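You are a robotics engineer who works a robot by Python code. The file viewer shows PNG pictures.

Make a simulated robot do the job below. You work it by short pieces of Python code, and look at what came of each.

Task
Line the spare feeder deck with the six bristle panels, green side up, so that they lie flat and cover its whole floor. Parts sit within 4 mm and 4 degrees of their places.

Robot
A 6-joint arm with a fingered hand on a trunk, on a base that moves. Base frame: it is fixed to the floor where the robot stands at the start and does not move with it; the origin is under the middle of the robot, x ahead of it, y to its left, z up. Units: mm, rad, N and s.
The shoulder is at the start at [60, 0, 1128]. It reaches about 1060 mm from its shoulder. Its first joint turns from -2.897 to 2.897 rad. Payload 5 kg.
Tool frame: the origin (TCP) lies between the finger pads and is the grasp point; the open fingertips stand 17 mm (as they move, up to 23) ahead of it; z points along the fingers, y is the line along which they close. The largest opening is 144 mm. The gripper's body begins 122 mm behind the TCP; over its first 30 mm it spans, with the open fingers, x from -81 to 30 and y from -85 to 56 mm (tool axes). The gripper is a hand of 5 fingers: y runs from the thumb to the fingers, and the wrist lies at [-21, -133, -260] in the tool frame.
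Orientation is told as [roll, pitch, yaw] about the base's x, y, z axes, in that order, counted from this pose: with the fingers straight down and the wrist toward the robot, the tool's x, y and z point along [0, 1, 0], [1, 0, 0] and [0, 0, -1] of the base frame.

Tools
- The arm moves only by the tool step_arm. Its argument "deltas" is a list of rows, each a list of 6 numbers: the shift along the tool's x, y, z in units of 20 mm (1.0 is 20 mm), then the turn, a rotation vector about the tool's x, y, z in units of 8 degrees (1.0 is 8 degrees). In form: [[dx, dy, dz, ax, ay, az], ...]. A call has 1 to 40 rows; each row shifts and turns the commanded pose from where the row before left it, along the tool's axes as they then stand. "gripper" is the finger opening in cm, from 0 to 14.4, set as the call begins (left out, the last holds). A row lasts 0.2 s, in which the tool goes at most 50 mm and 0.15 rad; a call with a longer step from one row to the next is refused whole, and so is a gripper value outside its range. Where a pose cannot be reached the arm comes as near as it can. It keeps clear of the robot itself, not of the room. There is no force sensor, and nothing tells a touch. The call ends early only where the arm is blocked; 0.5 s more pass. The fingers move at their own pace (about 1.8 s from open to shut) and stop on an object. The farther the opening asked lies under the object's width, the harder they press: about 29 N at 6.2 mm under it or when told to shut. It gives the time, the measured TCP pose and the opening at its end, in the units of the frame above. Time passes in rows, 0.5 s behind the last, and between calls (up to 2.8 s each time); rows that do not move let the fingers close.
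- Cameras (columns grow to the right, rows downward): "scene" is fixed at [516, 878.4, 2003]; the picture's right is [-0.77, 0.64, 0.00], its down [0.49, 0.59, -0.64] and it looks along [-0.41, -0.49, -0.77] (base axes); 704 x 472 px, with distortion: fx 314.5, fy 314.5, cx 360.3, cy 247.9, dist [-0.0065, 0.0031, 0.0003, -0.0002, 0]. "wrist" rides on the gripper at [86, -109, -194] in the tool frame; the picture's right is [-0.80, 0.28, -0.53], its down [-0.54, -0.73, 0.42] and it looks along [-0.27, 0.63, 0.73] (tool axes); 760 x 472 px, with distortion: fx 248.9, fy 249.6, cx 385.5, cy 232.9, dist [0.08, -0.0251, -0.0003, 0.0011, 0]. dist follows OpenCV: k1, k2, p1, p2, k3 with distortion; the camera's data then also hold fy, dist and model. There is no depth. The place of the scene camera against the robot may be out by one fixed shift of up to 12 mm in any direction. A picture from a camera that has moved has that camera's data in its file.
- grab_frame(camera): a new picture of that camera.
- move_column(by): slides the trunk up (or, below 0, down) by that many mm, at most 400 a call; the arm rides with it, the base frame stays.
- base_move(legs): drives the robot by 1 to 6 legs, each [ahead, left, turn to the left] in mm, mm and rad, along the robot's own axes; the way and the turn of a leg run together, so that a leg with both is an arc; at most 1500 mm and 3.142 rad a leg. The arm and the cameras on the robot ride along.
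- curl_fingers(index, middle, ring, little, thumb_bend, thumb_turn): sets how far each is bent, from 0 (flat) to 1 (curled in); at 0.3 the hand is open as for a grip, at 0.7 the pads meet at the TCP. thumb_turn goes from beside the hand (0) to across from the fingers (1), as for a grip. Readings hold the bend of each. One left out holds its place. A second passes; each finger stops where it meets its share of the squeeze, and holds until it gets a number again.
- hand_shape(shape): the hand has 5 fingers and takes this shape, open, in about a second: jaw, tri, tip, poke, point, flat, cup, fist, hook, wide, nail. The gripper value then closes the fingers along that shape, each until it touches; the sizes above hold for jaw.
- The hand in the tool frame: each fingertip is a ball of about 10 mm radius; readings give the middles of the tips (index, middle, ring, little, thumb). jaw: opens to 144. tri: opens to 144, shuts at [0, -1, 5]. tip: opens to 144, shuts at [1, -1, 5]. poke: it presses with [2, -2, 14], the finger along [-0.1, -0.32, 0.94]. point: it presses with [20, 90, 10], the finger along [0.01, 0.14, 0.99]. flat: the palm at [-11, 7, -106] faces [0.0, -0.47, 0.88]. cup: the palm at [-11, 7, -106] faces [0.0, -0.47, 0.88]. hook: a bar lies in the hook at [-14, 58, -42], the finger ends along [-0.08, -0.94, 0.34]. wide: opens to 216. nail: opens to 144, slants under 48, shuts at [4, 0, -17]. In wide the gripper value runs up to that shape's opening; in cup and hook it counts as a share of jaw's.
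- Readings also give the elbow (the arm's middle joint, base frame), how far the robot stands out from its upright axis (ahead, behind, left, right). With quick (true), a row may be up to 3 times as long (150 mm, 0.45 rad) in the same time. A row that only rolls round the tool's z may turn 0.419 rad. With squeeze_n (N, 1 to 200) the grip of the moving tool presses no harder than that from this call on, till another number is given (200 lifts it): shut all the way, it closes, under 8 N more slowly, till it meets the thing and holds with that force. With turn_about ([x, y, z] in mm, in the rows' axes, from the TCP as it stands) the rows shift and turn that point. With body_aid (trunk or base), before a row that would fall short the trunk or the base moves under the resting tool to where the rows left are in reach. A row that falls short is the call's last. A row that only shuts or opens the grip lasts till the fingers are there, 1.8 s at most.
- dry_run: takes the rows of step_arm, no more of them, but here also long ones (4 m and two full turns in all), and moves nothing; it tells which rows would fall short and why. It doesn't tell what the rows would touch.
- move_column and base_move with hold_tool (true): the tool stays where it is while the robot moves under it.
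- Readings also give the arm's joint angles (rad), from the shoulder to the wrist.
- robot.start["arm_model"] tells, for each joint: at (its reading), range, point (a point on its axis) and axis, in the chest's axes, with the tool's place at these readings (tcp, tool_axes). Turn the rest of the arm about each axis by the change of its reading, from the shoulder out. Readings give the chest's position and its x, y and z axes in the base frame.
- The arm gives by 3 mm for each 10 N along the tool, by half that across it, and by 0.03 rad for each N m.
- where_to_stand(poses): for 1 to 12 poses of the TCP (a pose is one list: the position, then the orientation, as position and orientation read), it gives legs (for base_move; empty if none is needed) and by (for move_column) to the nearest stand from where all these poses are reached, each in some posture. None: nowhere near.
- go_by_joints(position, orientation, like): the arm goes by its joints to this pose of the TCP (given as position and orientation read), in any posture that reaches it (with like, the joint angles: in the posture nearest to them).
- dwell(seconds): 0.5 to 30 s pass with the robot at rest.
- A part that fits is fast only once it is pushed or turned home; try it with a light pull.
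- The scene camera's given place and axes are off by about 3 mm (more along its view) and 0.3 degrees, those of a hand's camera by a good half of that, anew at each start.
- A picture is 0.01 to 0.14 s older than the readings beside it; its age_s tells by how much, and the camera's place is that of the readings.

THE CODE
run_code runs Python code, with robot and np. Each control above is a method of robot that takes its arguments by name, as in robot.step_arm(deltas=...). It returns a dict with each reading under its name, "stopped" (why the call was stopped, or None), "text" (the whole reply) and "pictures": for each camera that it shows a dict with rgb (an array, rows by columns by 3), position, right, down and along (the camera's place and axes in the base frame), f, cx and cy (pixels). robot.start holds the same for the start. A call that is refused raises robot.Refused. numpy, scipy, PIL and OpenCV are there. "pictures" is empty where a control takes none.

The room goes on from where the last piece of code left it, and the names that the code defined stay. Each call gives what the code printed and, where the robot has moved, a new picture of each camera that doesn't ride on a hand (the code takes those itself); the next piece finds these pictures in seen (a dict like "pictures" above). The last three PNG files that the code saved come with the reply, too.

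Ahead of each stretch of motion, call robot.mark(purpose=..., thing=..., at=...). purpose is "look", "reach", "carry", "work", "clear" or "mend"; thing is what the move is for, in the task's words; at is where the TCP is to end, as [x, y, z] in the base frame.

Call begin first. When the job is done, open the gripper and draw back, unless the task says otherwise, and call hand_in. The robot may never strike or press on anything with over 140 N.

Request:
begin()

```text
The code runs in /workdir/runs/start0.
clock: 0.0
position: [-67.5, -449.0, 1157.9]
orientation: [0.001, 0.001, -0.002]
finger_gap: 143.6
shape: jaw
bend: [0.3, 0.3, 0.3, 0.3, 0.3, 0.97]
fingertips: [[8.7, 80.8, 5.2], [-15.2, 82.7, 5.7], [-39.2, 82.3, -0.6], [-60.8, 80.3, -26.1], [-0.1, -83.6, 3.8]]
joint angles: [2.077, 0.253, 0.0, 1.517, -0.157, 2.1, -2.813]
elbow: [0.2, -111.1, 1461.4]
trunk travel left (down, up): [-537.0, 53.0]
robot x, y, heading: [-0.3, 1.5, -0.001]
stands out: [319.0, 319.0, 319.0, 538.0]
chest position: [-0.1, -1.5, 1126.8]
chest axes: [[1.0, 0.0, 0.001], [0.0, 1.0, 0.0009], [-0.001, -0.0009, 1.0]]
at 0 s; pictures: scene
```

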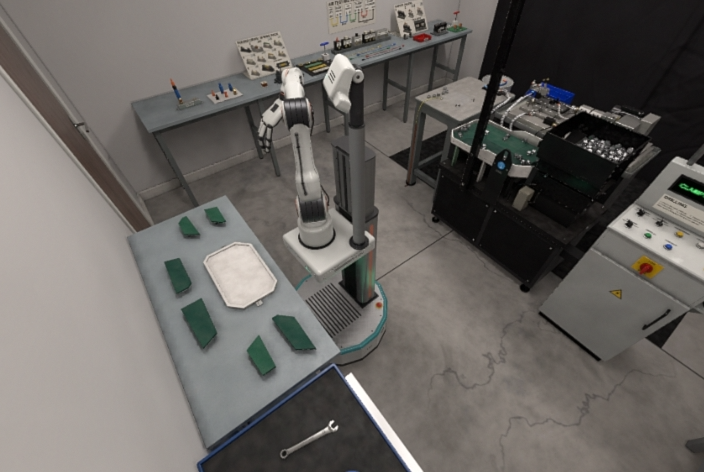

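```python
import numpy as np, cv2, json
from PIL import Image
s=robot.start
print(s.keys())
for k,v in s.items():
    if k not in('pictures','text'): print(k,v)
for k,p in s['pictures'].items():
    print(k,{a:b for a,b in p.items() if a!='rgb'})
im=s['pictures']['scene']['rgb']
Image.fromarray(im).save('scene0.png')
c=im[180:440,110:370]
Image.fromarray(cv2.resize(c,None,fx=4,fy=4,interpolation=cv2.INTER_CUBIC)).save('scene0z.png')
w=robot.grab_frame(camera='wrist')
print(w.keys())
print({a:b for a,b in w['pictures']['wrist'].items() if a!='rgb'})
Image.fromarray(w['pictures']['wrist']['rgb']).save('w0.png')
```

```text
dict_keys(['stopped', 'text', 'clock', 'position', 'orientation', 'finger_gap', 'shape', 'bend', 'fingertips', 'joint angles', 'elbow', 'trunk travel left (down, up)', 'robot x, y, heading', 'stands out', 'chest position', 'chest axes', 'pictures', 'arm_model'])
stopped None
clock 0.0
position [-67.5, -449.0, 1157.9]
orientation [0.001, 0.001, -0.002]
finger_gap 143.6
shape jaw
bend [0.3, 0.3, 0.3, 0.3, 0.3, 0.97]
fingertips [[8.7, 80.8, 5.2], [-15.2, 82.7, 5.7], [-39.2, 82.3, -0.6], [-60.8, 80.3, -26.1], [-0.1, -83.6, 3.8]]
joint angles [2.077, 0.253, 0.0, 1.517, -0.157, 2.1, -2.813]
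elbow [0.2, -111.1, 1461.4]
trunk travel left (down, up) [-537.0, 53.0]
robot x, y, heading [-0.3, 1.5, -0.001]
stands out [319.0, 319.0, 319.0, 538.0]
chest position [-0.1, -1.5, 1126.8]
chest axes [[1.0, 0.0, 0.001], [0.0, 1.0, 0.0009], [-0.001, -0.0009, 1.0]]
arm_model {'at': [2.07712, 0.2522, 0.0, 1.51634, -0.15725, 2.09998, -2.81312], 'range': [[-2.86234, 2.86234], [-1.46608, 2.05949], [0.0, 0.0], [0.03491, 2.56563], [-2.86234, 2.86234], [-2.86234, 2.86234], [-3.00197, 3.00197]], 'point': [[60.9, 0.8, -171.4], [61.1, 1.0, 0.2], [48.3, -22.1, 103.0], [0.2, -109.1, 333.1], [-65.9, -228.4, 345.8], [-198.6, -467.6, 291.3], [-156.6, -467.8, 235.4]], 'axis': [[-0.001, -0.0009, -1.0], [0.8745, -0.485, -0.0004], [0.0, 0.0, 0.0], [0.8745, -0.485, -0.0004], [-0.4757, -0.8576, -0.1953], [0.5228, -0.8205, -0.231], [0.601, -0.0016, -0.7993]], 'slides': [False, False, False, False, False, False, False], 'tcp': [-65.6, -446.8, 31.0], 'tool_axes': [[0.0012, 1.0, -0.0011], [1.0, -0.0012, -0.0011], [-0.0011, -0.0011, -1.0]]}
scene {'position': array([ 516. ,  878.4, 2003. ]), 'right': array([-0.7659,  0.643 ,  0.    ]), 'down': array([ 0.4924,  0.5866, -0.643 ]), 'along': array([-0.4134, -0.4925, -0.7659]), 'f': 314.5, 'cx': 360.3, 'cy': 247.9, 'fy': 314.5, 'dist': array([-0.0065,  0.0031,  0.0003, -0.0002,  0.    ]), 'model': 'radial', 'age_s': 0.076}
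wrist {'position': array([-176.7, -362.2, 1353.1]), 'right': array([ 0.2828, -0.7973,  0.5332]), 'down': array([-0.7268, -0.5409, -0.4234]), 'along': array([ 0.626 , -0.2678, -0.7324]), 'f': 248.9, 'cx': 385.5, 'cy': 232.9, 'fy': 249.6, 'dist': array([ 0.08  , -0.0251, -0.0003,  0.0011,  0.    ]), 'model': 'radial', 'age_s': 0.024}
dict_keys(['stopped', 'text', 'taken', 'pictures'])
{'position': array([-176.7, -362.2, 1353.1]), 'right': array([ 0.2828, -0.7973,  0.5332]), 'down': array([-0.7268, -0.5409, -0.4234]), 'along': array([ 0.626 , -0.2678, -0.7324]), 'f': 248.9, 'cx': 385.5, 'cy': 232.9, 'fy': 249.6, 'dist': array([ 0.08  , -0.0251, -0.0003,  0.0011,  0.    ]), 'model': 'radial', 'age_s': 0.024}
at 0 s; pictures: scene0.png, scene0z.png, w0.png
```

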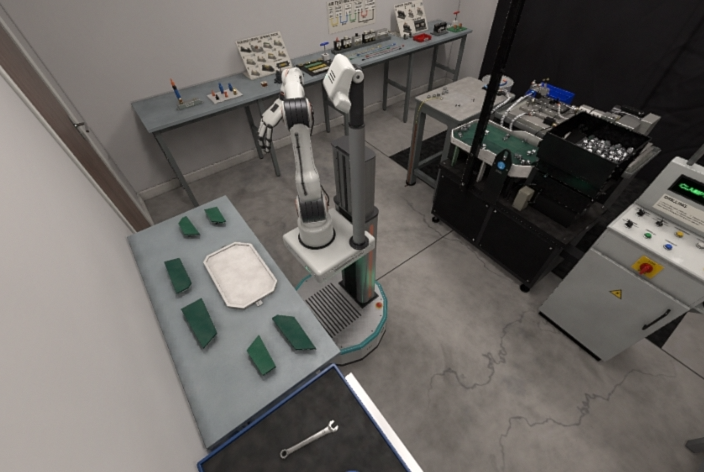

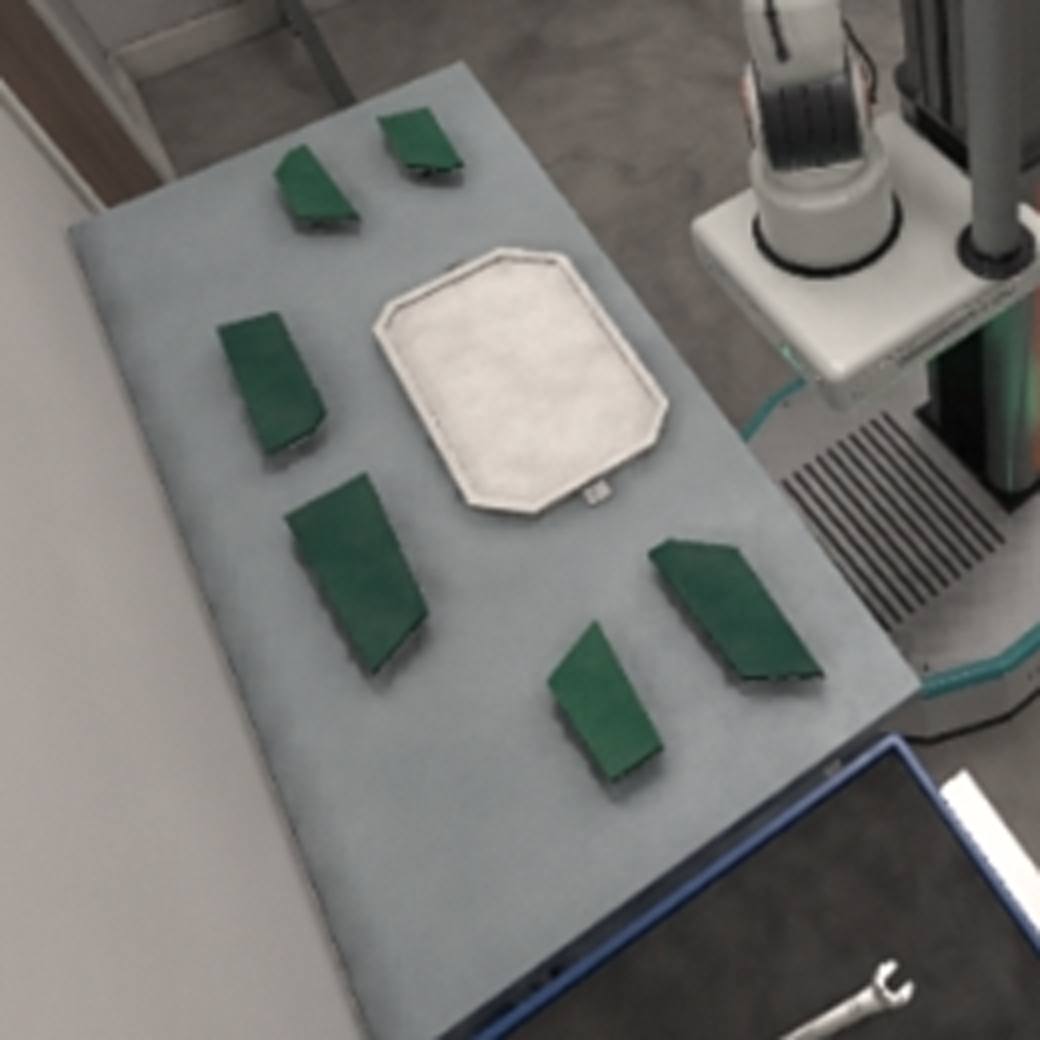

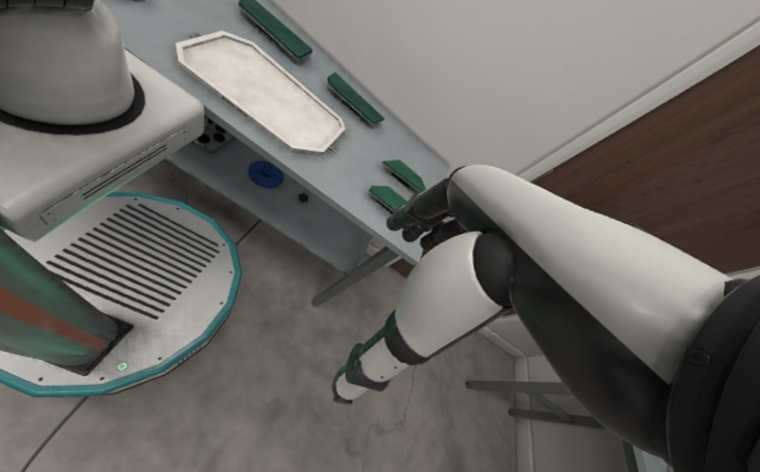

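```python
def grab(cam,n=6):
    ims=[];p=None
    for i in range(n):
        p=robot.grab_frame(camera=cam)['pictures'][cam]
        ims.append(p['rgb'].astype(np.float32))
    p=dict(p); p['rgb']=np.mean(ims,0); p['sd']=np.std(ims,0).mean()
    return p
def u8(a): return np.clip(a,0,255).astype(np.uint8)
def crop(p,x0,y0,x1,y1,k,name,gamma=1.0):
    a=p['rgb'][y0:y1,x0:x1].astype(np.float32)
    a=255*(np.clip(a,0,255)/255)**gamma
    Image.fromarray(u8(cv2.resize(a,None,fx=k,fy=k,interpolation=cv2.INTER_CUBIC))).save(name)
S0=grab('scene',12); W0=grab('wrist',12)
print(S0['sd'],W0['sd'])
crop(W0,160,0,460,240,4,'a.png',0.8)
crop(S0,160,190,290,320,8,'b.png',0.8)
crop(S0,165,270,335,390,7,'c.png',0.8)
```

```text
0.71624386 6.2014403
at 0 s; pictures: a.png, b.png, c.png
```

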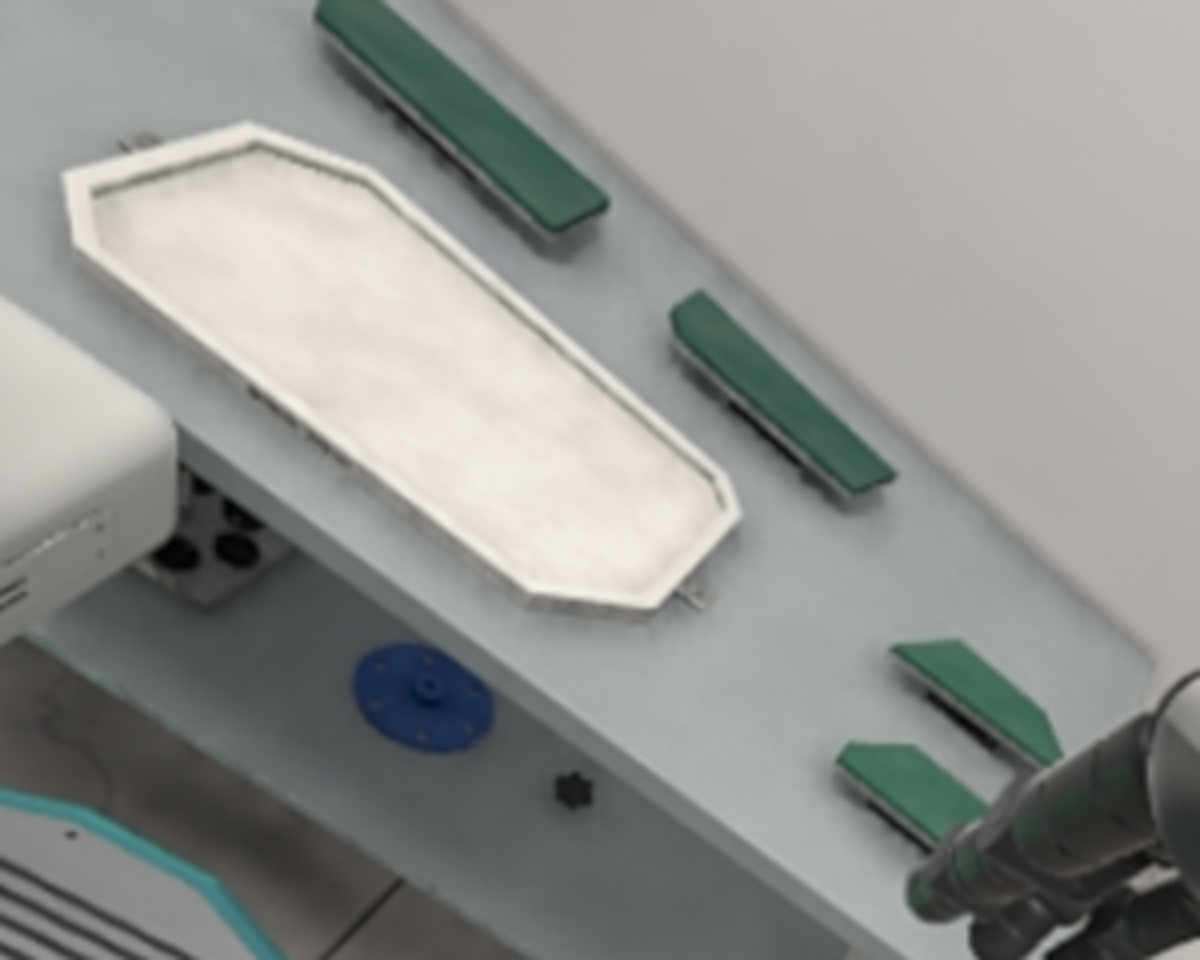

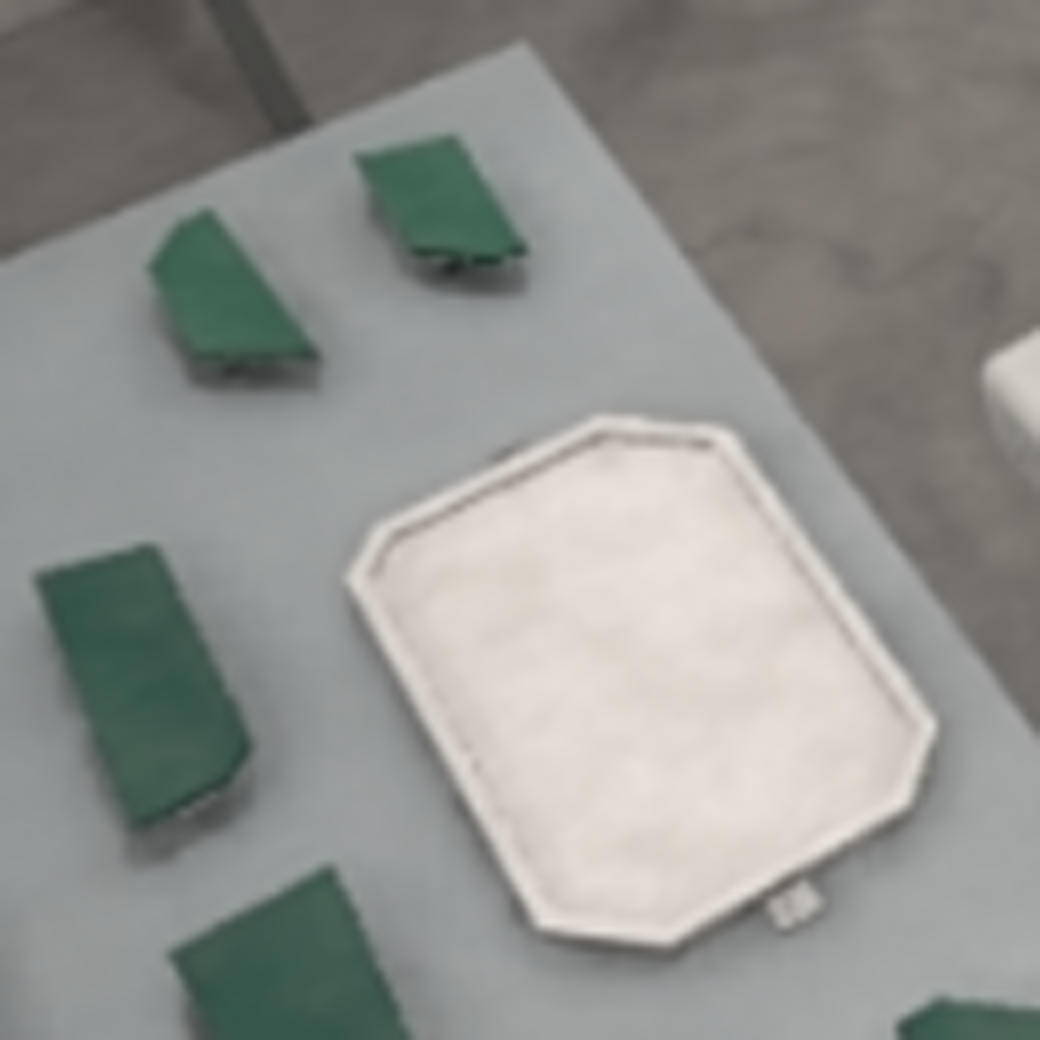

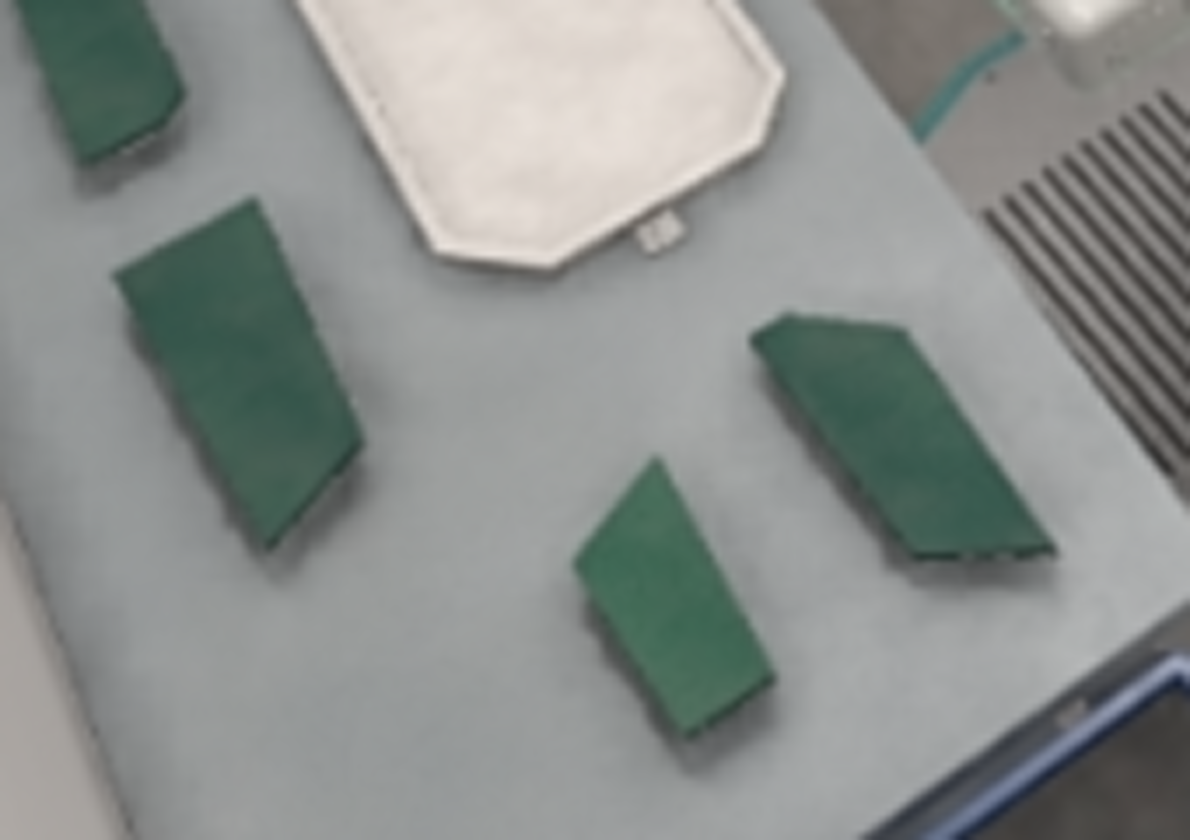

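```python
def Kof(p): return np.array([[p['f'],0,p['cx']],[0,p['fy'],p['cy']],[0,0,1.]])
def Rof(p):
    R=np.array([p['right'],p['down'],p['along']],float)
    U,_,V=np.linalg.svd(R); return U@V
def ray(p,uv):
    uv=np.array(uv,float).reshape(-1,1,2)
    n=cv2.undistortPointsIter(uv,Kof(p),np.array(p['dist'],float),None,None,(3,100,1e-10)).reshape(-1,2)
    d=np.c_[n,np.ones(len(n))]@Rof(p)
    return d/np.linalg.norm(d,axis=1,keepdims=True)
def onz(p,uv,z):
    d=ray(p,uv); o=np.array(p['position'],float)
    return o+d*((z-o[2])/d[:,2])[:,None]
def proj(p,X):
    X=np.array(X,float).reshape(-1,3)
    c=(X-p['position'])@Rof(p).T
    x=c[:,0]/c[:,2];y=c[:,1]/c[:,2];k1,k2,p1,p2,k3=p['dist'];r=x*x+y*y
    f=1+k1*r+k2*r*r+k3*r**3
    return np.c_[p['f']*(x*f+2*p1*x*y+p2*(r+2*x*x))+p['cx'],p['fy']*(y*f+p1*(r+2*y*y)+2*p2*x*y)+p['cy']]
def tri(obs):
    A=np.zeros((3,3));b=np.zeros(3)
    for p,uv in obs:
        d=ray(p,uv)[0];M=np.eye(3)-np.outer(d,d);A+=M;b+=M@p['position']
    X=np.linalg.solve(A,b)
    return X,[np.round(proj(p,X)[0]-uv,2) for p,uv in obs]
a=lambda x,y:np.array([160+(x+.5)/4-.5,(y+.5)/4-.5])
b=lambda x,y:np.array([160+(x+.5)/8-.5,190+(y+.5)/8-.5])
c=lambda x,y:np.array([165+(x+.5)/7-.5,270+(y+.5)/7-.5])
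np.set_printoptions(precision=2,suppress=True,linewidth=160)
prs={'d1':(a(62,175),b(910,806)),'d2':(a(75,247),b(938,722)),'d3':(a(527,592),b(730,427)),'d4':(a(655,608),b(603,413)),'d5':(a(742,517),b(378,526)),'d6':(a(730,475),b(345,582)),'d7':(a(375,172),b(538,932)),'d8':(a(248,122),b(672,947)),
'pC1':(a(897,474),b(35,577)),'pC2':(a(852,488),b(155,543)),'pC3':(a(700,290),b(135,828)),'pD1':(a(608,202),c(113,274)),'pD2':(a(555,228),c(256,197)),'pB':(a(890,648),b(320,354)),'tab':(a(1155,660),np.array([127.3,237.3]))}
for k,(w,s_) in prs.items(): print(k,*tri([(W0,w),(S0,s_)]))
def ortho(p,z,x0,x1,y0,y1,k=1.):
    # rows: x from x1 down to x0 ; cols: y from y1 down to y0
    xs=np.arange(x1,x0,-1/k);ys=np.arange(y1,y0,-1/k)
    X,Y=np.meshgrid(xs,ys,indexing='ij')
    uv=proj(p,np.c_[X.ravel(),Y.ravel(),np.full(X.size,z)]).astype(np.float32).reshape(*X.shape,2)
    return cv2.remap(p['rgb'].astype(np.float32),uv[...,0],uv[...,1],cv2.INTER_CUBIC)
for i in range(4):
    print(robot.grab_frame(camera='wrist')['pictures']['wrist']['rgb'].mean((0,1)))
```

```text
d1 [342.44  77.97 860.69] [array([-5.82,  0.13]), array([-2.51, -0.31])]
d2 [303.26  41.34 861.5 ] [array([-5.75,  0.22]), array([-2.35, -0.29])]
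d3 [ 288.29 -226.77  862.77] [array([-4.05,  0.95]), array([-2.  , -0.69])]
d4 [ 341.86 -287.22  863.99] [array([-3.97,  1.06]), array([-2.15, -0.95])]
d5 [ 480.73 -293.78  861.23] [array([-3.45,  0.98]), array([-2.19, -1.13])]
d6 [ 512.31 -268.31  860.21] [array([-3.7 ,  1.04]), array([-2.44, -1.24])]
d7 [527.26  18.17 859.17] [array([-4.42,  0.58]), array([-2.8 , -0.78])]
d8 [479.33  71.96 861.21] [array([-5.36,  0.39]), array([-3.04, -0.66])]
pC1 [ 644.8  -371.14  874.26] [array([-2.95,  0.96]), array([-2.16, -1.37])]
pC2 [ 583.13 -347.92  876.07] [array([-2.72,  0.86]), array([-1.89, -1.14])]
pC3 [ 661.36 -166.8   873.87] [array([-3.28,  0.94]), array([-2.57, -1.22])]
pD1 [673.85 -79.51 873.13] [array([-2.93,  0.74]), array([-2.33, -0.95])]
pD2 [591.08 -76.05 875.36] [array([-3.77,  0.83]), array([-2.69, -1.04])]
pB [ 452.87 -435.5   872.58] [array([-3.06,  0.92]), array([-1.82, -1.18])]
tab [ 736.65 -683.55  845.14] [array([-3.34,  0.94]), array([-2.28, -1.99])]
[115.   112.71 107.81]
[101.05  99.    94.63]
[106.87 104.72 100.13]
[119.83 117.44 112.37]
at 0 s; pictures: none, as the robot has not moved
```

```python
o=ortho(S0,874,220,780,-680,520,1.2)
Image.fromarray(u8(o)).save('a.png')
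pan={'A':[b(355,155),b(456,134),b(529,250),b(490,253),b(412,246)],
'B':[b(210,207),b(320,354),b(195,354),b(148,268),b(178,222)],
'C':[b(35,577),b(155,543),b(252,742),b(232,776),b(135,826)],
'D':[c(113,274),c(256,197),c(364,440),c(266,546)],
'E':[c(657,455),c(777,675),c(687,734),c(573,566)],
'F':[c(749,338),c(790,313),c(905,328),c(1058,550),c(912,551)]}
def desc(P):
    P=np.array(P)[:,:2];n=len(P)
    e=np.roll(P,-1,0)-P;L=np.linalg.norm(e,axis=1);an=np.degrees(np.arctan2(e[:,1],e[:,0]))
    ar=0.5*np.sum(P[:,0]*np.roll(P[:,1],-1)-P[:,1]*np.roll(P[:,0],-1))
    ia=[180-abs((an[i]-an[i-1]+180)%360-180) for i in range(n)]
    for i in range(n): print('  ',P[i],'int %.1f  len %.1f dir %.1f'%(ia[i],L[i],an[i]))
    print('   area',ar)
for k,v in pan.items():
    print(k);desc(onz(S0,v,874))
deck=[b(897,795),b(920,724),b(718,442),b(607,430),b(388,537),b(365,580),b(548,915),b(668,928)]
desc(onz(S0,deck,861))
```

```text
A
   [ 362.52 -578.58] int 71.5  len 63.6 dir 158.4
   [ 303.36 -555.21] int 107.4  len 133.1 dir 85.9
   [ 312.94 -422.45] int 60.4  len 24.1 dir -33.7
   [ 332.98 -435.82] int 166.7  len 51.7 dir -47.0
   [ 368.22 -473.6 ] int 133.9  len 105.1 dir -93.1
   area -7229.461937825021
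B
   [ 453.35 -591.38] int 90.1  len 171.0 dir 91.4
   [ 449.19 -420.42] int 48.5  len 76.4 dir -40.1
   [ 507.67 -469.6 ] int 127.5  len 92.4 dir -92.6
   [ 503.5  -561.92] int 137.2  len 41.3 dir -135.4
   [ 474.11 -590.92] int 136.6  len 20.8 dir -178.8
   area -7444.468875396196
C
   [ 639.93 -357.03] int 76.7  len 63.9 dir 162.5
   [ 578.99 -337.85] int 104.5  len 170.6 dir 87.0
   [ 587.79 -167.46] int 134.6  len 21.9 dir 41.6
   [ 604.12 -152.93] int 136.1  len 50.7 dir -2.2
   [ 654.74 -154.92] int 88.1  len 202.7 dir -94.2
   area -12332.807478436553
D
   [668.04 -68.35] int 86.8  len 83.5 dir 177.8
   [584.56 -65.15] int 87.6  len 188.0 dir 85.4
   [599.55 122.21] int 114.7  len 69.0 dir 20.1
   [664.39 145.92] int 70.9  len 214.3 dir -89.0
   area -14835.625884212364
E
   [480.84 233.05] int 62.7  len 146.6 dir 85.8
   [491.5  379.31] int 90.4  len 49.7 dir -3.7
   [541.07 376.08] int 95.5  len 115.8 dir -88.2
   [544.71 260.37] int 111.3  len 69.5 dir -156.8
   area -7387.444037652567
F
   [407.12 203.42] int 86.1  len 25.8 dir 177.4
   [381.34 204.61] int 134.6  len 67.4 dir 132.0
   [336.26 254.72] int 135.2  len 162.7 dir 87.2
   [344.15 417.2 ] int 53.2  len 77.1 dir -39.6
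   [403.57 368.07] int 130.8  len 164.7 dir -88.8
   area -11382.737053579185
   [336.9   75.93] int 133.3  len 45.8 dir -135.4
   [304.27  43.76] int 137.0  len 256.1 dir -92.4
   [ 293.73 -212.11] int 135.5  len 69.6 dir -47.9
   [ 340.39 -263.69] int 134.5  len 134.2 dir -2.4
   [ 474.42 -269.21] int 133.8  len 31.5 dir 43.8
   [ 497.19 -247.38] int 136.9  len 272.1 dir 86.9
   [511.71  24.39] int 133.7  len 64.3 dir 133.2
   [467.7  71.2] int 135.3  len 130.9 dir 177.9
   area 67104.46023021944
at 0 s; pictures: a.png
```

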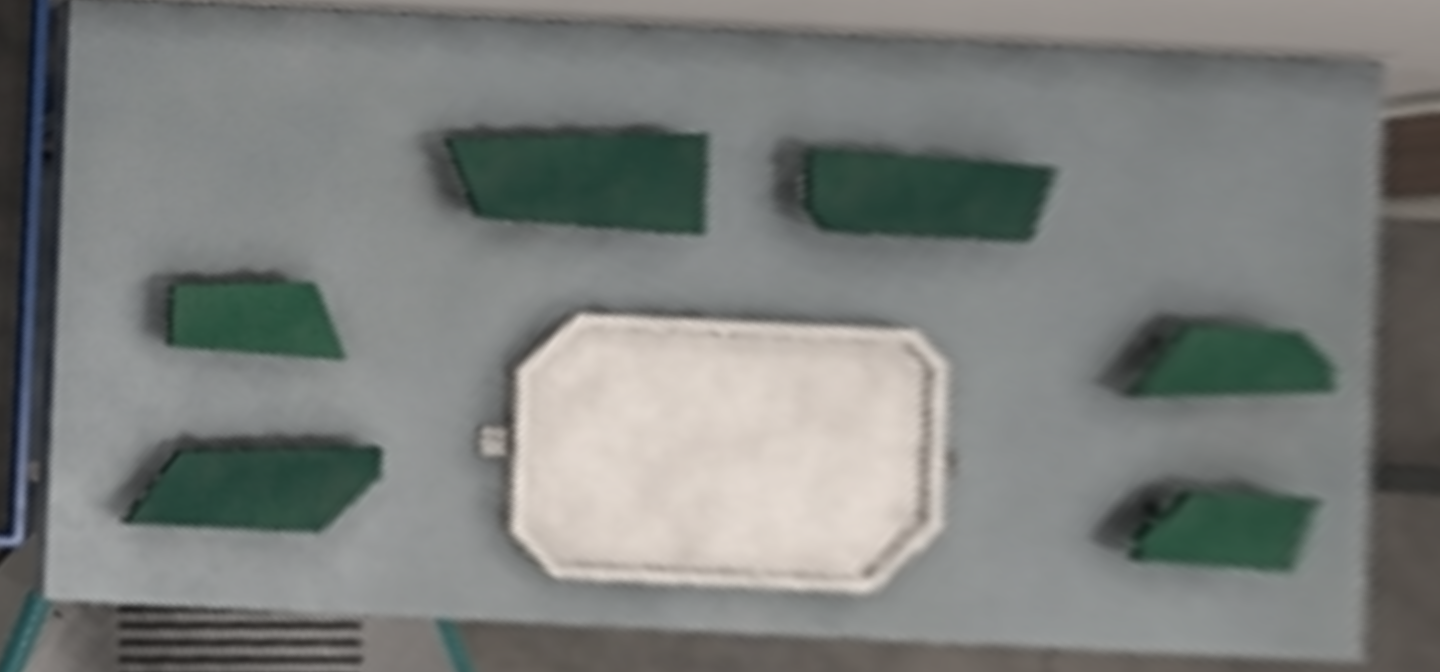

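```python
from scipy.spatial.transform import Rotation as Rot
from scipy.optimize import least_squares
R0=np.array([[0,1,0],[1,0,0],[0,0,-1.]]).T
def Rtool(o): return Rot.from_euler('xyz',o).as_matrix()@R0
def ori(R): return Rot.from_matrix(R@R0.T).as_euler('xyz')
AM=robot.start['arm_model']
def fk(q,chest=np.array([-0.1,-1.5,1126.8]),pts=False):
    R=np.eye(3);t=np.zeros(3);P=[]
    for i in range(7):
        ax=np.array(AM['axis'][i]);p=np.array(AM['point'][i])
        P.append(R@p+t+chest)
        if i==2: continue
        Ri=Rot.from_rotvec(ax/np.linalg.norm(ax)*(q[i]-AM['at'][i])).as_matrix()
        t=R@(p-Ri@p)+t;R=R@Ri
    out=(R@np.array(AM['tcp'])+t+chest,R@np.array(AM['tool_axes']).T)
    return out+(np.array(P),) if pts else out
IDX=[0,1,3,4,5,6]
LO=np.array(AM['range'])[IDX,0];HI=np.array(AM['range'])[IDX,1]
def ik(pos,R,q0,chest=np.array([-0.1,-1.5,1126.8]),lim=True):
    def f(x):
        q=np.zeros(7);q[IDX]=x
        p,Rr=fk(q,chest)
        return np.r_[(p-pos)/300,Rot.from_matrix(Rr@R.T).as_rotvec()]
    x0=np.array(q0)[IDX]
    r=least_squares(f,np.clip(x0,LO+1e-4,HI-1e-4),bounds=(LO,HI)) if lim else least_squares(f,x0)
    q=np.zeros(7);q[IDX]=r.x
    return q,np.linalg.norm(r.fun)
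def allik(pos,R,chest=np.array([-0.1,-1.5,1126.8]),n=25):
    rs=np.random.RandomState(0);sol=[]
    for i in range(n):
        q0=np.zeros(7);q0[IDX]=rs.uniform(LO,HI)
        q,e=ik(pos,R,q0,chest)
        if e<1e-3 and not any(np.abs(q-s).max()<0.05 for s in sol): sol.append(q)
    return sol
G={'A':(335,-505,0),'B':(478,-515,0),'C':(615,-250,0),'D':(628,30,0),'E':(515,315,0),'F':(373,310,0)}
PL={'A':(478,5,0),'B':(330,5,np.pi),'C':(468,-170,np.pi),'D':(405,-30,np.pi),'E':(400,-200,np.pi),'F':(332,-160,0)}
for nm,T in(('grasp',G),('place',PL)):
  for k,(x,y,yw) in T.items():
    print(nm,k)
    for yy in (yw,yw+np.pi):
      for s_ in allik(np.array([x,y,880.]),Rtool([0,0,yy]),n=14): print('    yaw %.1f'%yy,s_)
```

```text
grasp A
    yaw 0.0 [ 1.31  0.58  0.    1.78 -1.98 -0.97  1.44]
    yaw 0.0 [ 1.31  0.58  0.    1.78  0.65  0.97 -2.22]
    yaw 3.1 [ 0.87  0.78  0.    1.42 -1.    1.7   1.95]
grasp B
    yaw 0.0 [ 1.08  0.72  0.    1.53 -2.03 -0.89  1.68]
    yaw 0.0 [ 1.08  0.72  0.    1.53  0.64  0.89 -1.93]
    yaw 3.1 [ 0.73  1.15  0.    0.76 -1.17  2.15  1.7 ]
    yaw 3.1 [ 0.73  1.15  0.    0.76 -2.81 -2.15  0.05]
grasp C
    yaw 0.0 [ 0.57  0.48  0.    1.93 -1.89 -0.43  1.66]
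    yaw 0.0 [ 0.57  0.48  0.    1.93  1.04  0.43 -1.7 ]
    yaw 3.1 [ 0.32  1.08  0.    0.88 -1.01  2.26  2.03]
    yaw 3.1 [ 0.32  1.08  0.    0.88 -2.52 -2.26  0.51]
grasp D
    yaw 0.0 [-0.02  0.35  0.    2.15  1.08 -0.02 -1.05]
    yaw 0.0 [-0.02  0.35  0.    2.15 -2.06  0.02  2.07]
    yaw 3.1 [-0.07  0.99  0.    1.04 -0.72  2.18  2.44]
    yaw 3.1 [-0.07  0.99  0.    1.04 -2.33 -2.18  0.83]
grasp E
    yaw 0.0 [-0.74  0.35  0.    2.15 -1.41  0.51  1.75]
    yaw 0.0 [-0.74  0.35  0.    2.15  1.99 -0.51 -1.13]
    yaw 3.1 [-0.52  0.91  0.    1.19 -0.35  1.98  2.94]
    yaw 3.1 [-0.52  0.91  0.    1.19 -2.19 -1.98  1.1 ]
grasp F
    yaw 0.0 [-1.02  0.15  0.    2.44 -1.46  0.65  1.99]
    yaw 0.0 [-1.02  0.15  0.    2.44  2.01 -0.65 -0.81]
    yaw 3.1 [-0.64  0.6   0.    1.73 -2.28 -1.63  0.94]
place A
    yaw 3.1 [-0.05  0.59  0.    1.75 -0.5   1.74  2.64]
    yaw 3.1 [-0.05  0.59  0.    1.75 -2.58 -1.74  0.57]
place B
    yaw 3.1 [-0.07  0.29  0.    2.25 -0.39  1.48  2.75]
    yaw 3.1 [-0.07  0.29  0.    2.25 -2.67 -1.48  0.47]
place C
    yaw 3.1 [ 0.27  0.61  0.    1.72 -0.69  1.73  2.41]
    yaw 3.1 [ 0.27  0.61  0.    1.72 -2.77 -1.73  0.34]
    yaw 6.3 [ 0.61  0.14  0.    2.46 -1.43 -0.41  1.13]
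    yaw 6.3 [ 0.61  0.14  0.    2.46  1.5   0.41 -2.22]
place D
    yaw 3.1 [ 0.02  0.44  0.    2.01 -0.48  1.6   2.66]
    yaw 3.1 [ 0.02  0.44  0.    2.01 -2.68 -1.6   0.46]
place E
    yaw 3.1 [ 0.36  0.49  0.    1.92 -0.7   1.61  2.42]
    yaw 6.3 [ 0.82  0.07  0.    2.55 -1.52 -0.53  1.1 ]
    yaw 6.3 [ 0.82  0.07  0.    2.55  1.35  0.53 -2.32]
place F
    yaw 3.1 [ 0.33  0.33  0.    2.17 -0.64  1.49  2.51]
at 0 s; pictures: none, as the robot has not moved
```

```python
print(tri([(W0,a(172,425)),(S0,np.array([283.,236]))]))
for z in (880,900,920,950): print(z,onz(S0,[[283,236],[319,274],[375,238]],z).tolist())
print('table',onz(S0,[[225,195],[340,351],[127,237]],845))
for dz in (-150,-200,-250):
  ch=np.array([-0.1,-1.5,1126.8+dz]);print('dz',dz)
  PL2=dict(PL)
  for nm,T in(('grasp',G),('place',PL)):
    for k,(x,y,yw) in T.items():
      for yy in ((0,np.pi) if k in 'AF' else (yw,)):
        print('  ',nm,k,'yaw %.1f'%yy,[s_ for s_ in allik(np.array([x,y,880.]),Rtool([0,0,yy]),ch,n=12) if s_[5]>0])
```

```text
(array([172.87, -99.53, 935.98]), [array([-7.78,  0.78]), array([-2.57, -0.43])])
880 [[146.83679055349887, -140.45732969827213, 880.0], [143.18667371494604, 154.30687726726273, 880.0], [-183.91257867285492, 154.13609386326038, 880.0]]
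900 [[153.4113802141668, -122.31205223258598, 900.0], [149.82626990880277, 167.2025695688253, 900.0], [-171.44752829577828, 167.03482772143911, 900.0]]
920 [[159.98596987483467, -104.16677476690006, 920.0], [156.4658661026595, 180.0982618703879, 920.0], [-158.98247791870153, 179.93356157961796, 920.0]]
950 [[169.8478543658365, -76.94885856837084, 950.0], [166.42526039344455, 199.44180032273175, 950.0], [-140.28490235308664, 199.28166236688605, 950.0]]
table [[ 222.75 -650.56  845.  ]
 [ 275.94  473.39  845.  ]
 [ 732.24 -665.18  845.  ]]
dz -150
   grasp A yaw 0.0 [array([ 1.31,  0.36,  0.  ,  1.69,  0.4 ,  1.22, -2.02])]
   grasp A yaw 3.1 [array([ 0.87,  0.61,  0.  ,  1.32, -1.16,  2.04,  1.66])]
   grasp B yaw 0.0 [array([ 1.08,  0.53,  0.  ,  1.44,  0.4 ,  1.13, -1.74])]
   grasp C yaw 0.0 [array([ 0.57,  0.25,  0.  ,  1.84,  0.46,  0.67, -1.2 ])]
   grasp D yaw 0.0 [array([-0.02,  0.08,  0.  ,  2.06, -0.14,  0.42, -0.06])]
   grasp E yaw 0.0 [array([-0.74,  0.08,  0.  ,  2.05, -0.94,  0.74,  1.08])]
   grasp F yaw 0.0 [array([-1.02, -0.18,  0.  ,  2.33, -1.05,  0.92,  1.3 ])]
   grasp F yaw 3.1 []
   place A yaw 0.0 [array([ 0.06, -0.35,  0.  ,  2.48, -0.01,  0.43, -0.24])]
   place A yaw 3.1 [array([-0.05,  0.38,  0.  ,  1.66, -0.73,  2.17,  2.43])]
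   place B yaw 3.1 [array([-0.07, -0.  ,  0.  ,  2.15, -0.63,  2.01,  2.53])]
   place C yaw 3.1 [array([ 0.27,  0.4 ,  0.  ,  1.63, -0.91,  2.16,  2.15])]
   place D yaw 3.1 [array([ 0.02,  0.19,  0.  ,  1.92, -0.71,  2.07,  2.43])]
   place E yaw 3.1 [array([ 0.36,  0.26,  0.  ,  1.83, -0.9 ,  2.05,  2.14])]
   place F yaw 0.0 []
   place F yaw 3.1 [array([ 0.33,  0.06,  0.  ,  2.08, -0.85,  1.98,  2.21])]
dz -200
   grasp A yaw 0.0 [array([ 1.31,  0.32,  0.  ,  1.62,  0.33,  1.33, -1.97])]
   grasp A yaw 3.1 [array([ 0.87,  0.57,  0.  ,  1.25, -1.25,  2.18,  1.52])]
   grasp B yaw 0.0 [array([ 1.08,  0.49,  0.  ,  1.37,  0.32,  1.23, -1.7 ])]
   grasp C yaw 0.0 [array([ 0.57,  0.2 ,  0.  ,  1.78,  0.35,  0.79, -1.12])]
   grasp D yaw 0.0 [array([-0.02,  0.02,  0.  ,  1.99, -0.17,  0.56, -0.1 ])]
   grasp E yaw 0.0 [array([-0.74,  0.02,  0.  ,  1.99, -0.88,  0.86,  0.92])]
   grasp F yaw 0.0 [array([-1.02, -0.25,  0.  ,  2.26, -1.  ,  1.04,  1.13])]
   grasp F yaw 3.1 [array([-0.64,  0.35,  0.  ,  1.58, -0.39,  2.17,  2.99])]
   place A yaw 0.0 [array([ 0.06, -0.42,  0.  ,  2.4 , -0.08,  0.6 , -0.26])]
   place A yaw 3.1 [array([-0.05,  0.33,  0.  ,  1.6 , -0.85,  2.36,  2.31])]
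   place B yaw 3.1 [array([-0.07, -0.07,  0.  ,  2.08, -0.74,  2.21,  2.42])]
   place C yaw 3.1 [array([ 0.27,  0.36,  0.  ,  1.56, -1.03,  2.34,  2.01])]
   place D yaw 3.1 [array([ 0.02,  0.14,  0.  ,  1.86, -0.82,  2.25,  2.31])]
   place E yaw 3.1 [array([ 0.36,  0.21,  0.  ,  1.76, -1.01,  2.22,  2.01])]
   place F yaw 0.0 [array([ 0.92, -0.62,  0.  ,  2.52,  0.36,  1.08, -1.53])]
   place F yaw 3.1 [array([ 0.33,  0.  ,  0.  ,  2.01, -0.96,  2.17,  2.08])]
dz -250
   grasp A yaw 0.0 [array([ 1.31,  0.29,  0.  ,  1.54,  0.26,  1.44, -1.93])]
   grasp A yaw 3.1 [array([ 0.87,  0.56,  0.  ,  1.15, -1.37,  2.35,  1.36])]
   grasp B yaw 0.0 [array([ 1.08,  0.47,  0.  ,  1.28,  0.25,  1.34, -1.66])]
   grasp C yaw 0.0 [array([ 0.57,  0.16,  0.  ,  1.7 ,  0.25,  0.91, -1.07])]
   grasp D yaw 0.0 [array([-0.02, -0.02,  0.  ,  1.91, -0.2 ,  0.7 , -0.15])]
   grasp E yaw 0.0 [array([-0.74, -0.02,  0.  ,  1.91, -0.84,  0.97,  0.79])]
   grasp F yaw 0.0 [array([-1.02, -0.29,  0.  ,  2.17, -0.98,  1.17,  0.99])]
   grasp F yaw 3.1 [array([-0.64,  0.32,  0.  ,  1.5 , -0.49,  2.35,  2.91])]
   place A yaw 0.0 [array([ 0.06, -0.46,  0.  ,  2.3 , -0.14,  0.76, -0.29])]
   place A yaw 3.1 [array([-0.05,  0.3 ,  0.  ,  1.51, -1.02,  2.59,  2.14])]
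   place B yaw 3.1 [array([-0.07, -0.11,  0.  ,  2.  , -0.89,  2.43,  2.28])]
   place C yaw 3.1 [array([ 0.27,  0.33,  0.  ,  1.48, -1.2 ,  2.56,  1.83])]
   place D yaw 3.1 [array([ 0.02,  0.1 ,  0.  ,  1.77, -0.97,  2.47,  2.16])]
   place E yaw 3.1 [array([ 0.36,  0.17,  0.  ,  1.68, -1.15,  2.42,  1.85])]
   place F yaw 0.0 [array([ 0.92, -0.65,  0.  ,  2.42,  0.26,  1.21, -1.48])]
   place F yaw 3.1 [array([ 0.33, -0.04,  0.  ,  1.93, -1.1 ,  2.37,  1.92])]
at 0 s; pictures: none, as the robot has not moved
```

```python
Rs=Rtool(robot.start['orientation']);ps=np.array(robot.start['position'])
CAMt=Rs.T@(W0['position']-ps);CAMR=Rof(W0)@Rs
print(CAMt,CAMR)
def wcam(pos,R):
    p={k:W0[k] for k in('f','fy','cx','cy','dist')}
    p['position']=np.array(pos)+R@CAMt;M=CAMR@R.T
    p['right'],p['down'],p['along']=M
    return p
P0={k:onz(S0,v,874) for k,v in pan.items()};DK0=onz(S0,deck,861)
def preview(pos,yaw,polys=None):
    p=wcam(pos,Rtool([0,0,yaw]));im=u8(W0['rgb']*0.6).copy()
    for k,P in (polys or {**P0,'deck':DK0}).items():
        cc=(P-p['position'])@Rof(p).T
        if cc[:,2].min()<30 or (np.hypot(cc[:,0],cc[:,1])/cc[:,2]).max()>2: continue
        uv=proj(p,P);cv2.polylines(im,[uv.astype(np.int32)],True,(255,255,0),1)
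        cv2.putText(im,k,tuple(uv.mean(0).astype(int)),0,0.5,(0,255,0))
    cv2.putText(im,str(pos),(10,460),0,0.6,(255,255,255))
    return im
c_=[(250,-520,980),(330,-430,980),(370,-330,980),(400,-200,990),(400,-50,990),(380,130,980)]
ims=[preview(x,0) for x in c_]
Image.fromarray(np.vstack([np.hstack(ims[i:i+2]) for i in (0,2,4)])).save('a.png')
```

```text
[  86.78 -109.57 -195.  ] [[-0.8   0.28 -0.53]
 [-0.54 -0.73  0.42]
 [-0.27  0.63  0.73]]
at 0 s; pictures: a.png
```

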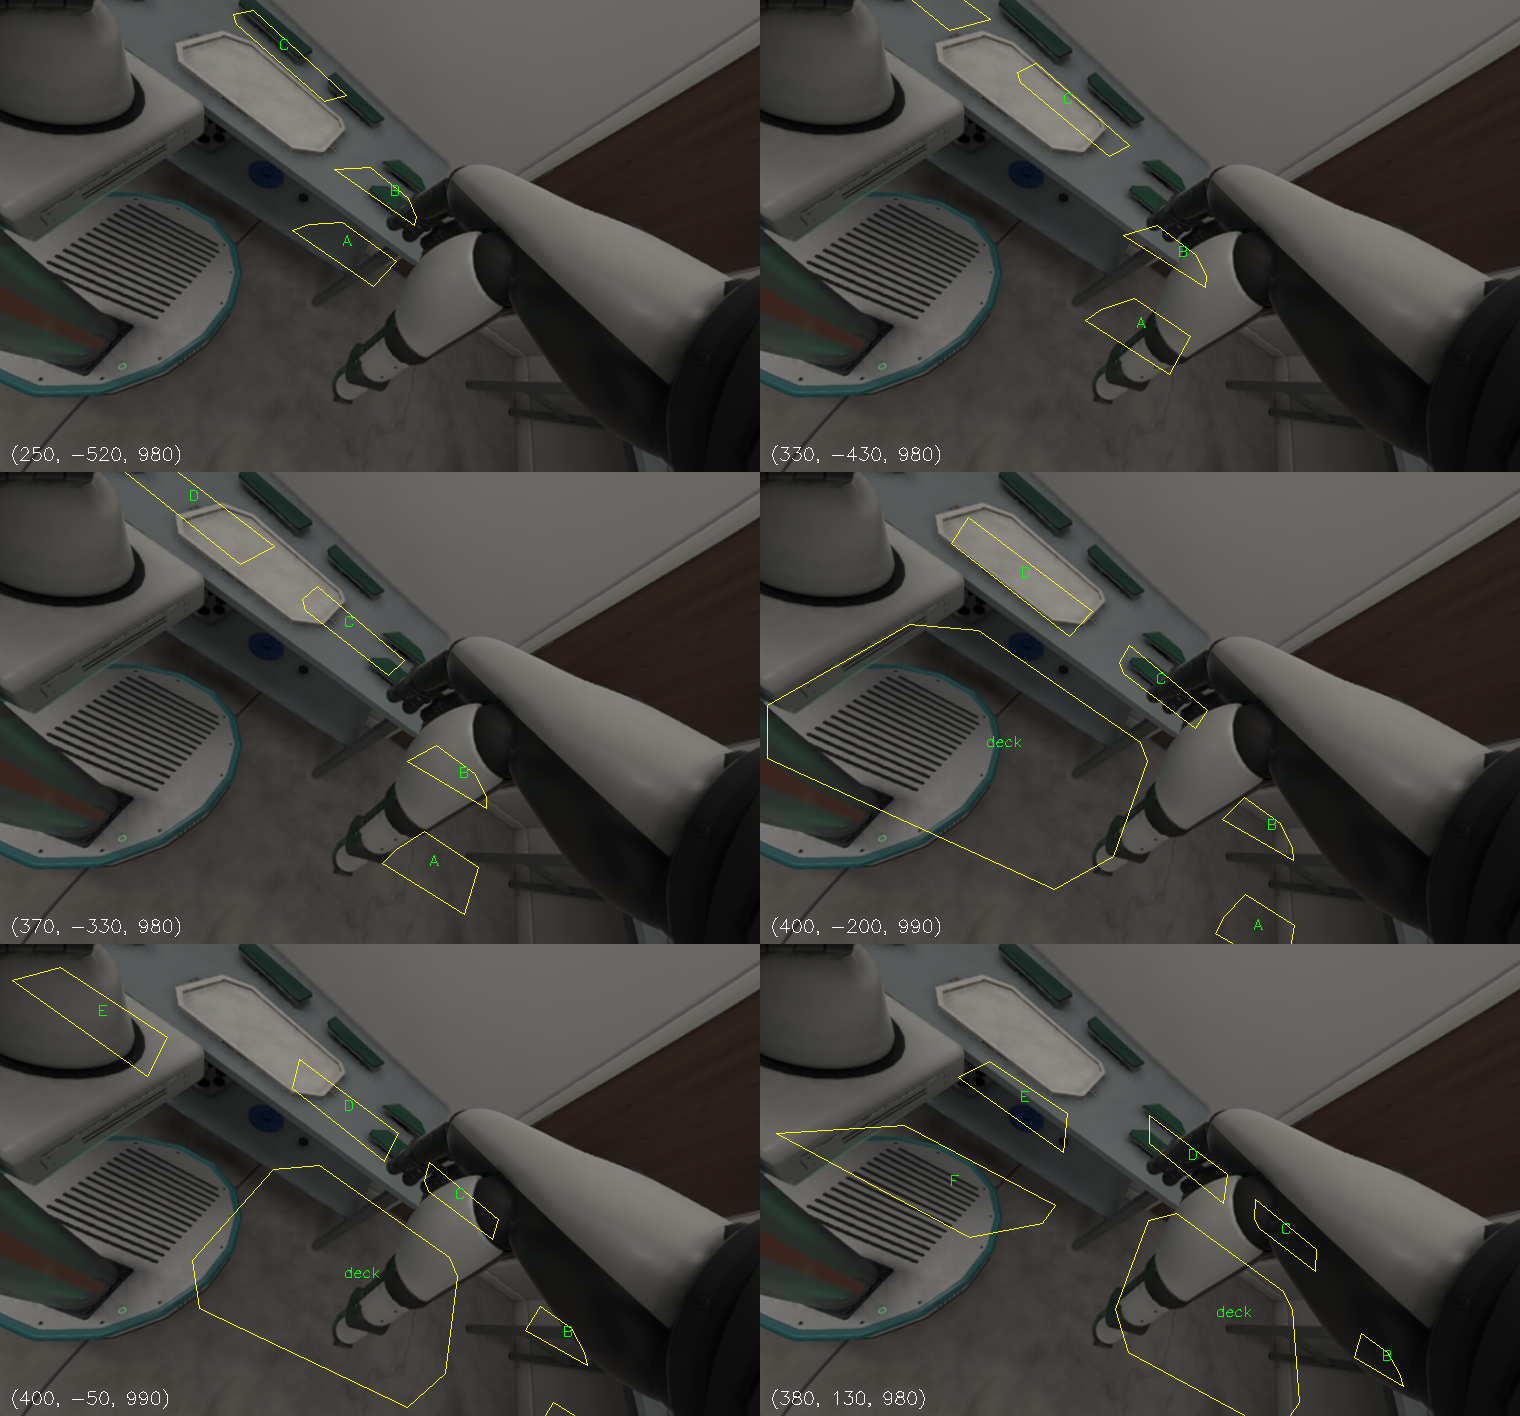

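```python
import pickle
ST={'pos':np.array(robot.start['position'],float),'R':Rtool([0,0,0]),'last':robot.start}
VIEWS={'W0':W0,'S0':S0}
def show(r):
    ST['last']=r
    print('t',r['clock'],'stop',r['stopped'],'pos',r['position'],'ori',r['orientation'],'gap',r['finger_gap'])
    print('  q',r['joint angles'],'chest',r['chest position'],'base',r['robot x, y, heading'])
    print('  tips',r['fingertips'],'bend',r['bend'])
def mkrows(poses,p0=None,R_=None):
    p=ST['pos'].copy() if p0 is None else np.array(p0,float);R=ST['R'].copy() if R_ is None else R_
    rows=[]
    for pn,Rn in poses:
        d=R.T@(np.array(pn)-p);w=Rot.from_matrix(R.T@Rn).as_rotvec()
        rows.append([float(x) for x in np.r_[d/20,np.degrees(w)/8]]);p=np.array(pn,float);R=Rn
    return rows
def line(pos,R,v=35.,w=0.13,p0=None,R_=None,ease=True,n=None):
    p0=ST['pos'] if p0 is None else np.array(p0,float);R_=ST['R'] if R_ is None else R_
    pos=np.array(pos,float);rv=Rot.from_matrix(R@R_.T).as_rotvec()
    N=max(np.linalg.norm(pos-p0)/v,np.linalg.norm(rv)/w,1e-6)
    if ease and n is None and N>1.5:
        n=int(np.ceil(N))+1;wt=np.ones(n);wt[0]=wt[-1]=0.5
    else:
        n=n or int(np.ceil(N));wt=np.ones(n)
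    s=np.cumsum(wt)/wt.sum()
    return [(p0+(pos-p0)*t,Rot.from_rotvec(rv*t).as_matrix()@R_) for t in s]
def run(poses,**kw):
    r=None
    for i in range(0,len(poses),40):
        ch=poses[i:i+40]
        r=robot.step_arm(deltas=mkrows(ch),**kw)
        ST['pos'],ST['R']=np.array(ch[-1][0],float),ch[-1][1]
        if r['stopped']: break
    show(r)
    print('  cmd',ST['pos'],'err',np.array(r['position'])-ST['pos'],'rot err deg',np.degrees(Rot.from_matrix(Rtool(r['orientation'])@ST['R'].T).as_rotvec()))
    if r['stopped']: print(r['text'])
    return r
def dry(poses):
    r=robot.dry_run(deltas=mkrows(poses[:40]));print(r['text']);return r
def look(name,n=8):
    ims=[]
    for i in range(n):
        p=robot.grab_frame(camera='wrist')['pictures']['wrist'];ims.append(p['rgb'].astype(np.float32))
    p=dict(p);p['rgb']=np.mean(ims,0);r=ST['last']
    p['tcp']=np.array(r['position']);p['Rt']=Rtool(r['orientation']);p['cmd']=(ST['pos'].copy(),ST['R'].copy());p['tips']=np.array(r['fingertips'])
    VIEWS[name]=p
    Image.fromarray(u8(cv2.resize(p['rgb'],None,fx=2,fy=2,interpolation=cv2.INTER_CUBIC))).save(name+'.png')
    return p
robot.mark(purpose='reach',thing='first bristle panel (F)',at=[373,310,885])
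r=robot.move_column(by=-215);show(r)
r=robot.hand_shape(shape='tri');show(r)
ST['pos']=np.array(r['position'],float);ST['R']=Rtool(r['orientation'])
ps_=line([260,-520,985],Rtool([0,0,0]),v=45)
dry(ps_)
```

```text
t 3.2 stop None pos [-68.0, -448.7, 943.1] ori [0.003, -0.001, -0.002] gap 143.6
  q [2.079, 0.255, 0.0, 1.517, -0.157, 2.098, -2.813] chest [-1.5, -0.3, 914.5] base [-0.3, 1.5, -0.001]
  tips [[8.7, 80.8, 5.2], [-15.2, 82.7, 5.7], [-39.2, 82.3, -0.6], [-60.8, 80.3, -26.1], [-0.1, -83.6, 3.8]] bend [0.3, 0.3, 0.3, 0.3, 0.3, 0.97]
t 4.1 stop None pos [-67.9, -448.6, 943.0] ori [0.003, -0.001, -0.002] gap 142.2
  q [2.079, 0.253, 0.0, 1.518, -0.155, 2.098, -2.813] chest [-1.5, -0.3, 914.5] base [-0.3, 1.5, -0.001]
  tips [[11.9, 81.1, 4.9], [-12.8, 81.9, 5.6], [-35.5, -9.9, -75.4], [-51.9, -14.5, -79.3], [-0.1, -83.6, 3.8]] bend [0.31, 0.3, 0.94, 0.93, 0.31, 0.97]
every row is in reach
fingertips at the last pose, as now bent (base frame): [[342.0, -507.0, 980.0], [343.0, -532.0, 979.0], [251.0, -555.0, 1061.0], [247.0, -571.0, 1065.0], [178.0, -519.0, 982.0]]
at 4 s; pictures: scene
```

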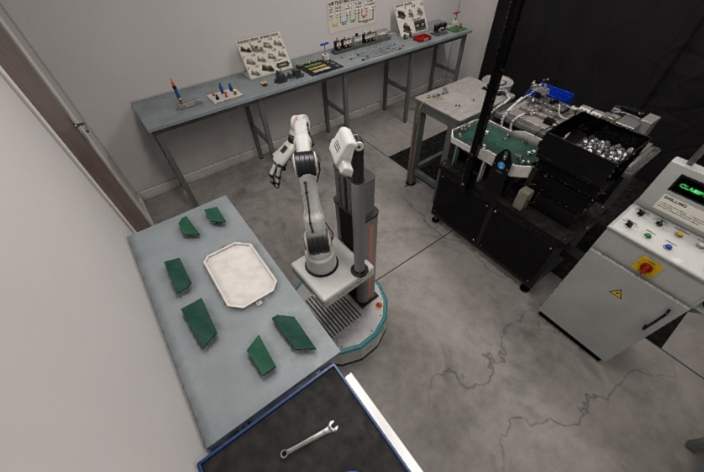

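```python
r=run(ps_,gripper=9.5)
p=look('v1')
crop(p,250,130,480,330,6,'a.png',0.8)
```

```text
t 7.0 stop None pos [261.6, -517.6, 985.2] ori [0.003, -0.001, -0.002] gap 94.8
  q [1.445, 0.265, 0.0, 1.401, 0.131, 1.702, -2.047] chest [0.4, -0.6, 915.1] base [-0.3, 1.5, -0.001]
  tips [[12.2, 58.3, 5.4], [-12.6, 57.3, 6.1], [-35.6, -10.2, -78.8], [-51.7, -11.3, -88.2], [0.7, -59.5, 3.9]] bend [0.43, 0.43, 0.95, 0.96, 0.44, 0.99]
  cmd [ 260. -520.  985.] err [1.6 2.4 0.2] rot err deg [ 0.17 -0.06 -0.11]
at 7 s; pictures: scene, v1.png, a.png
```

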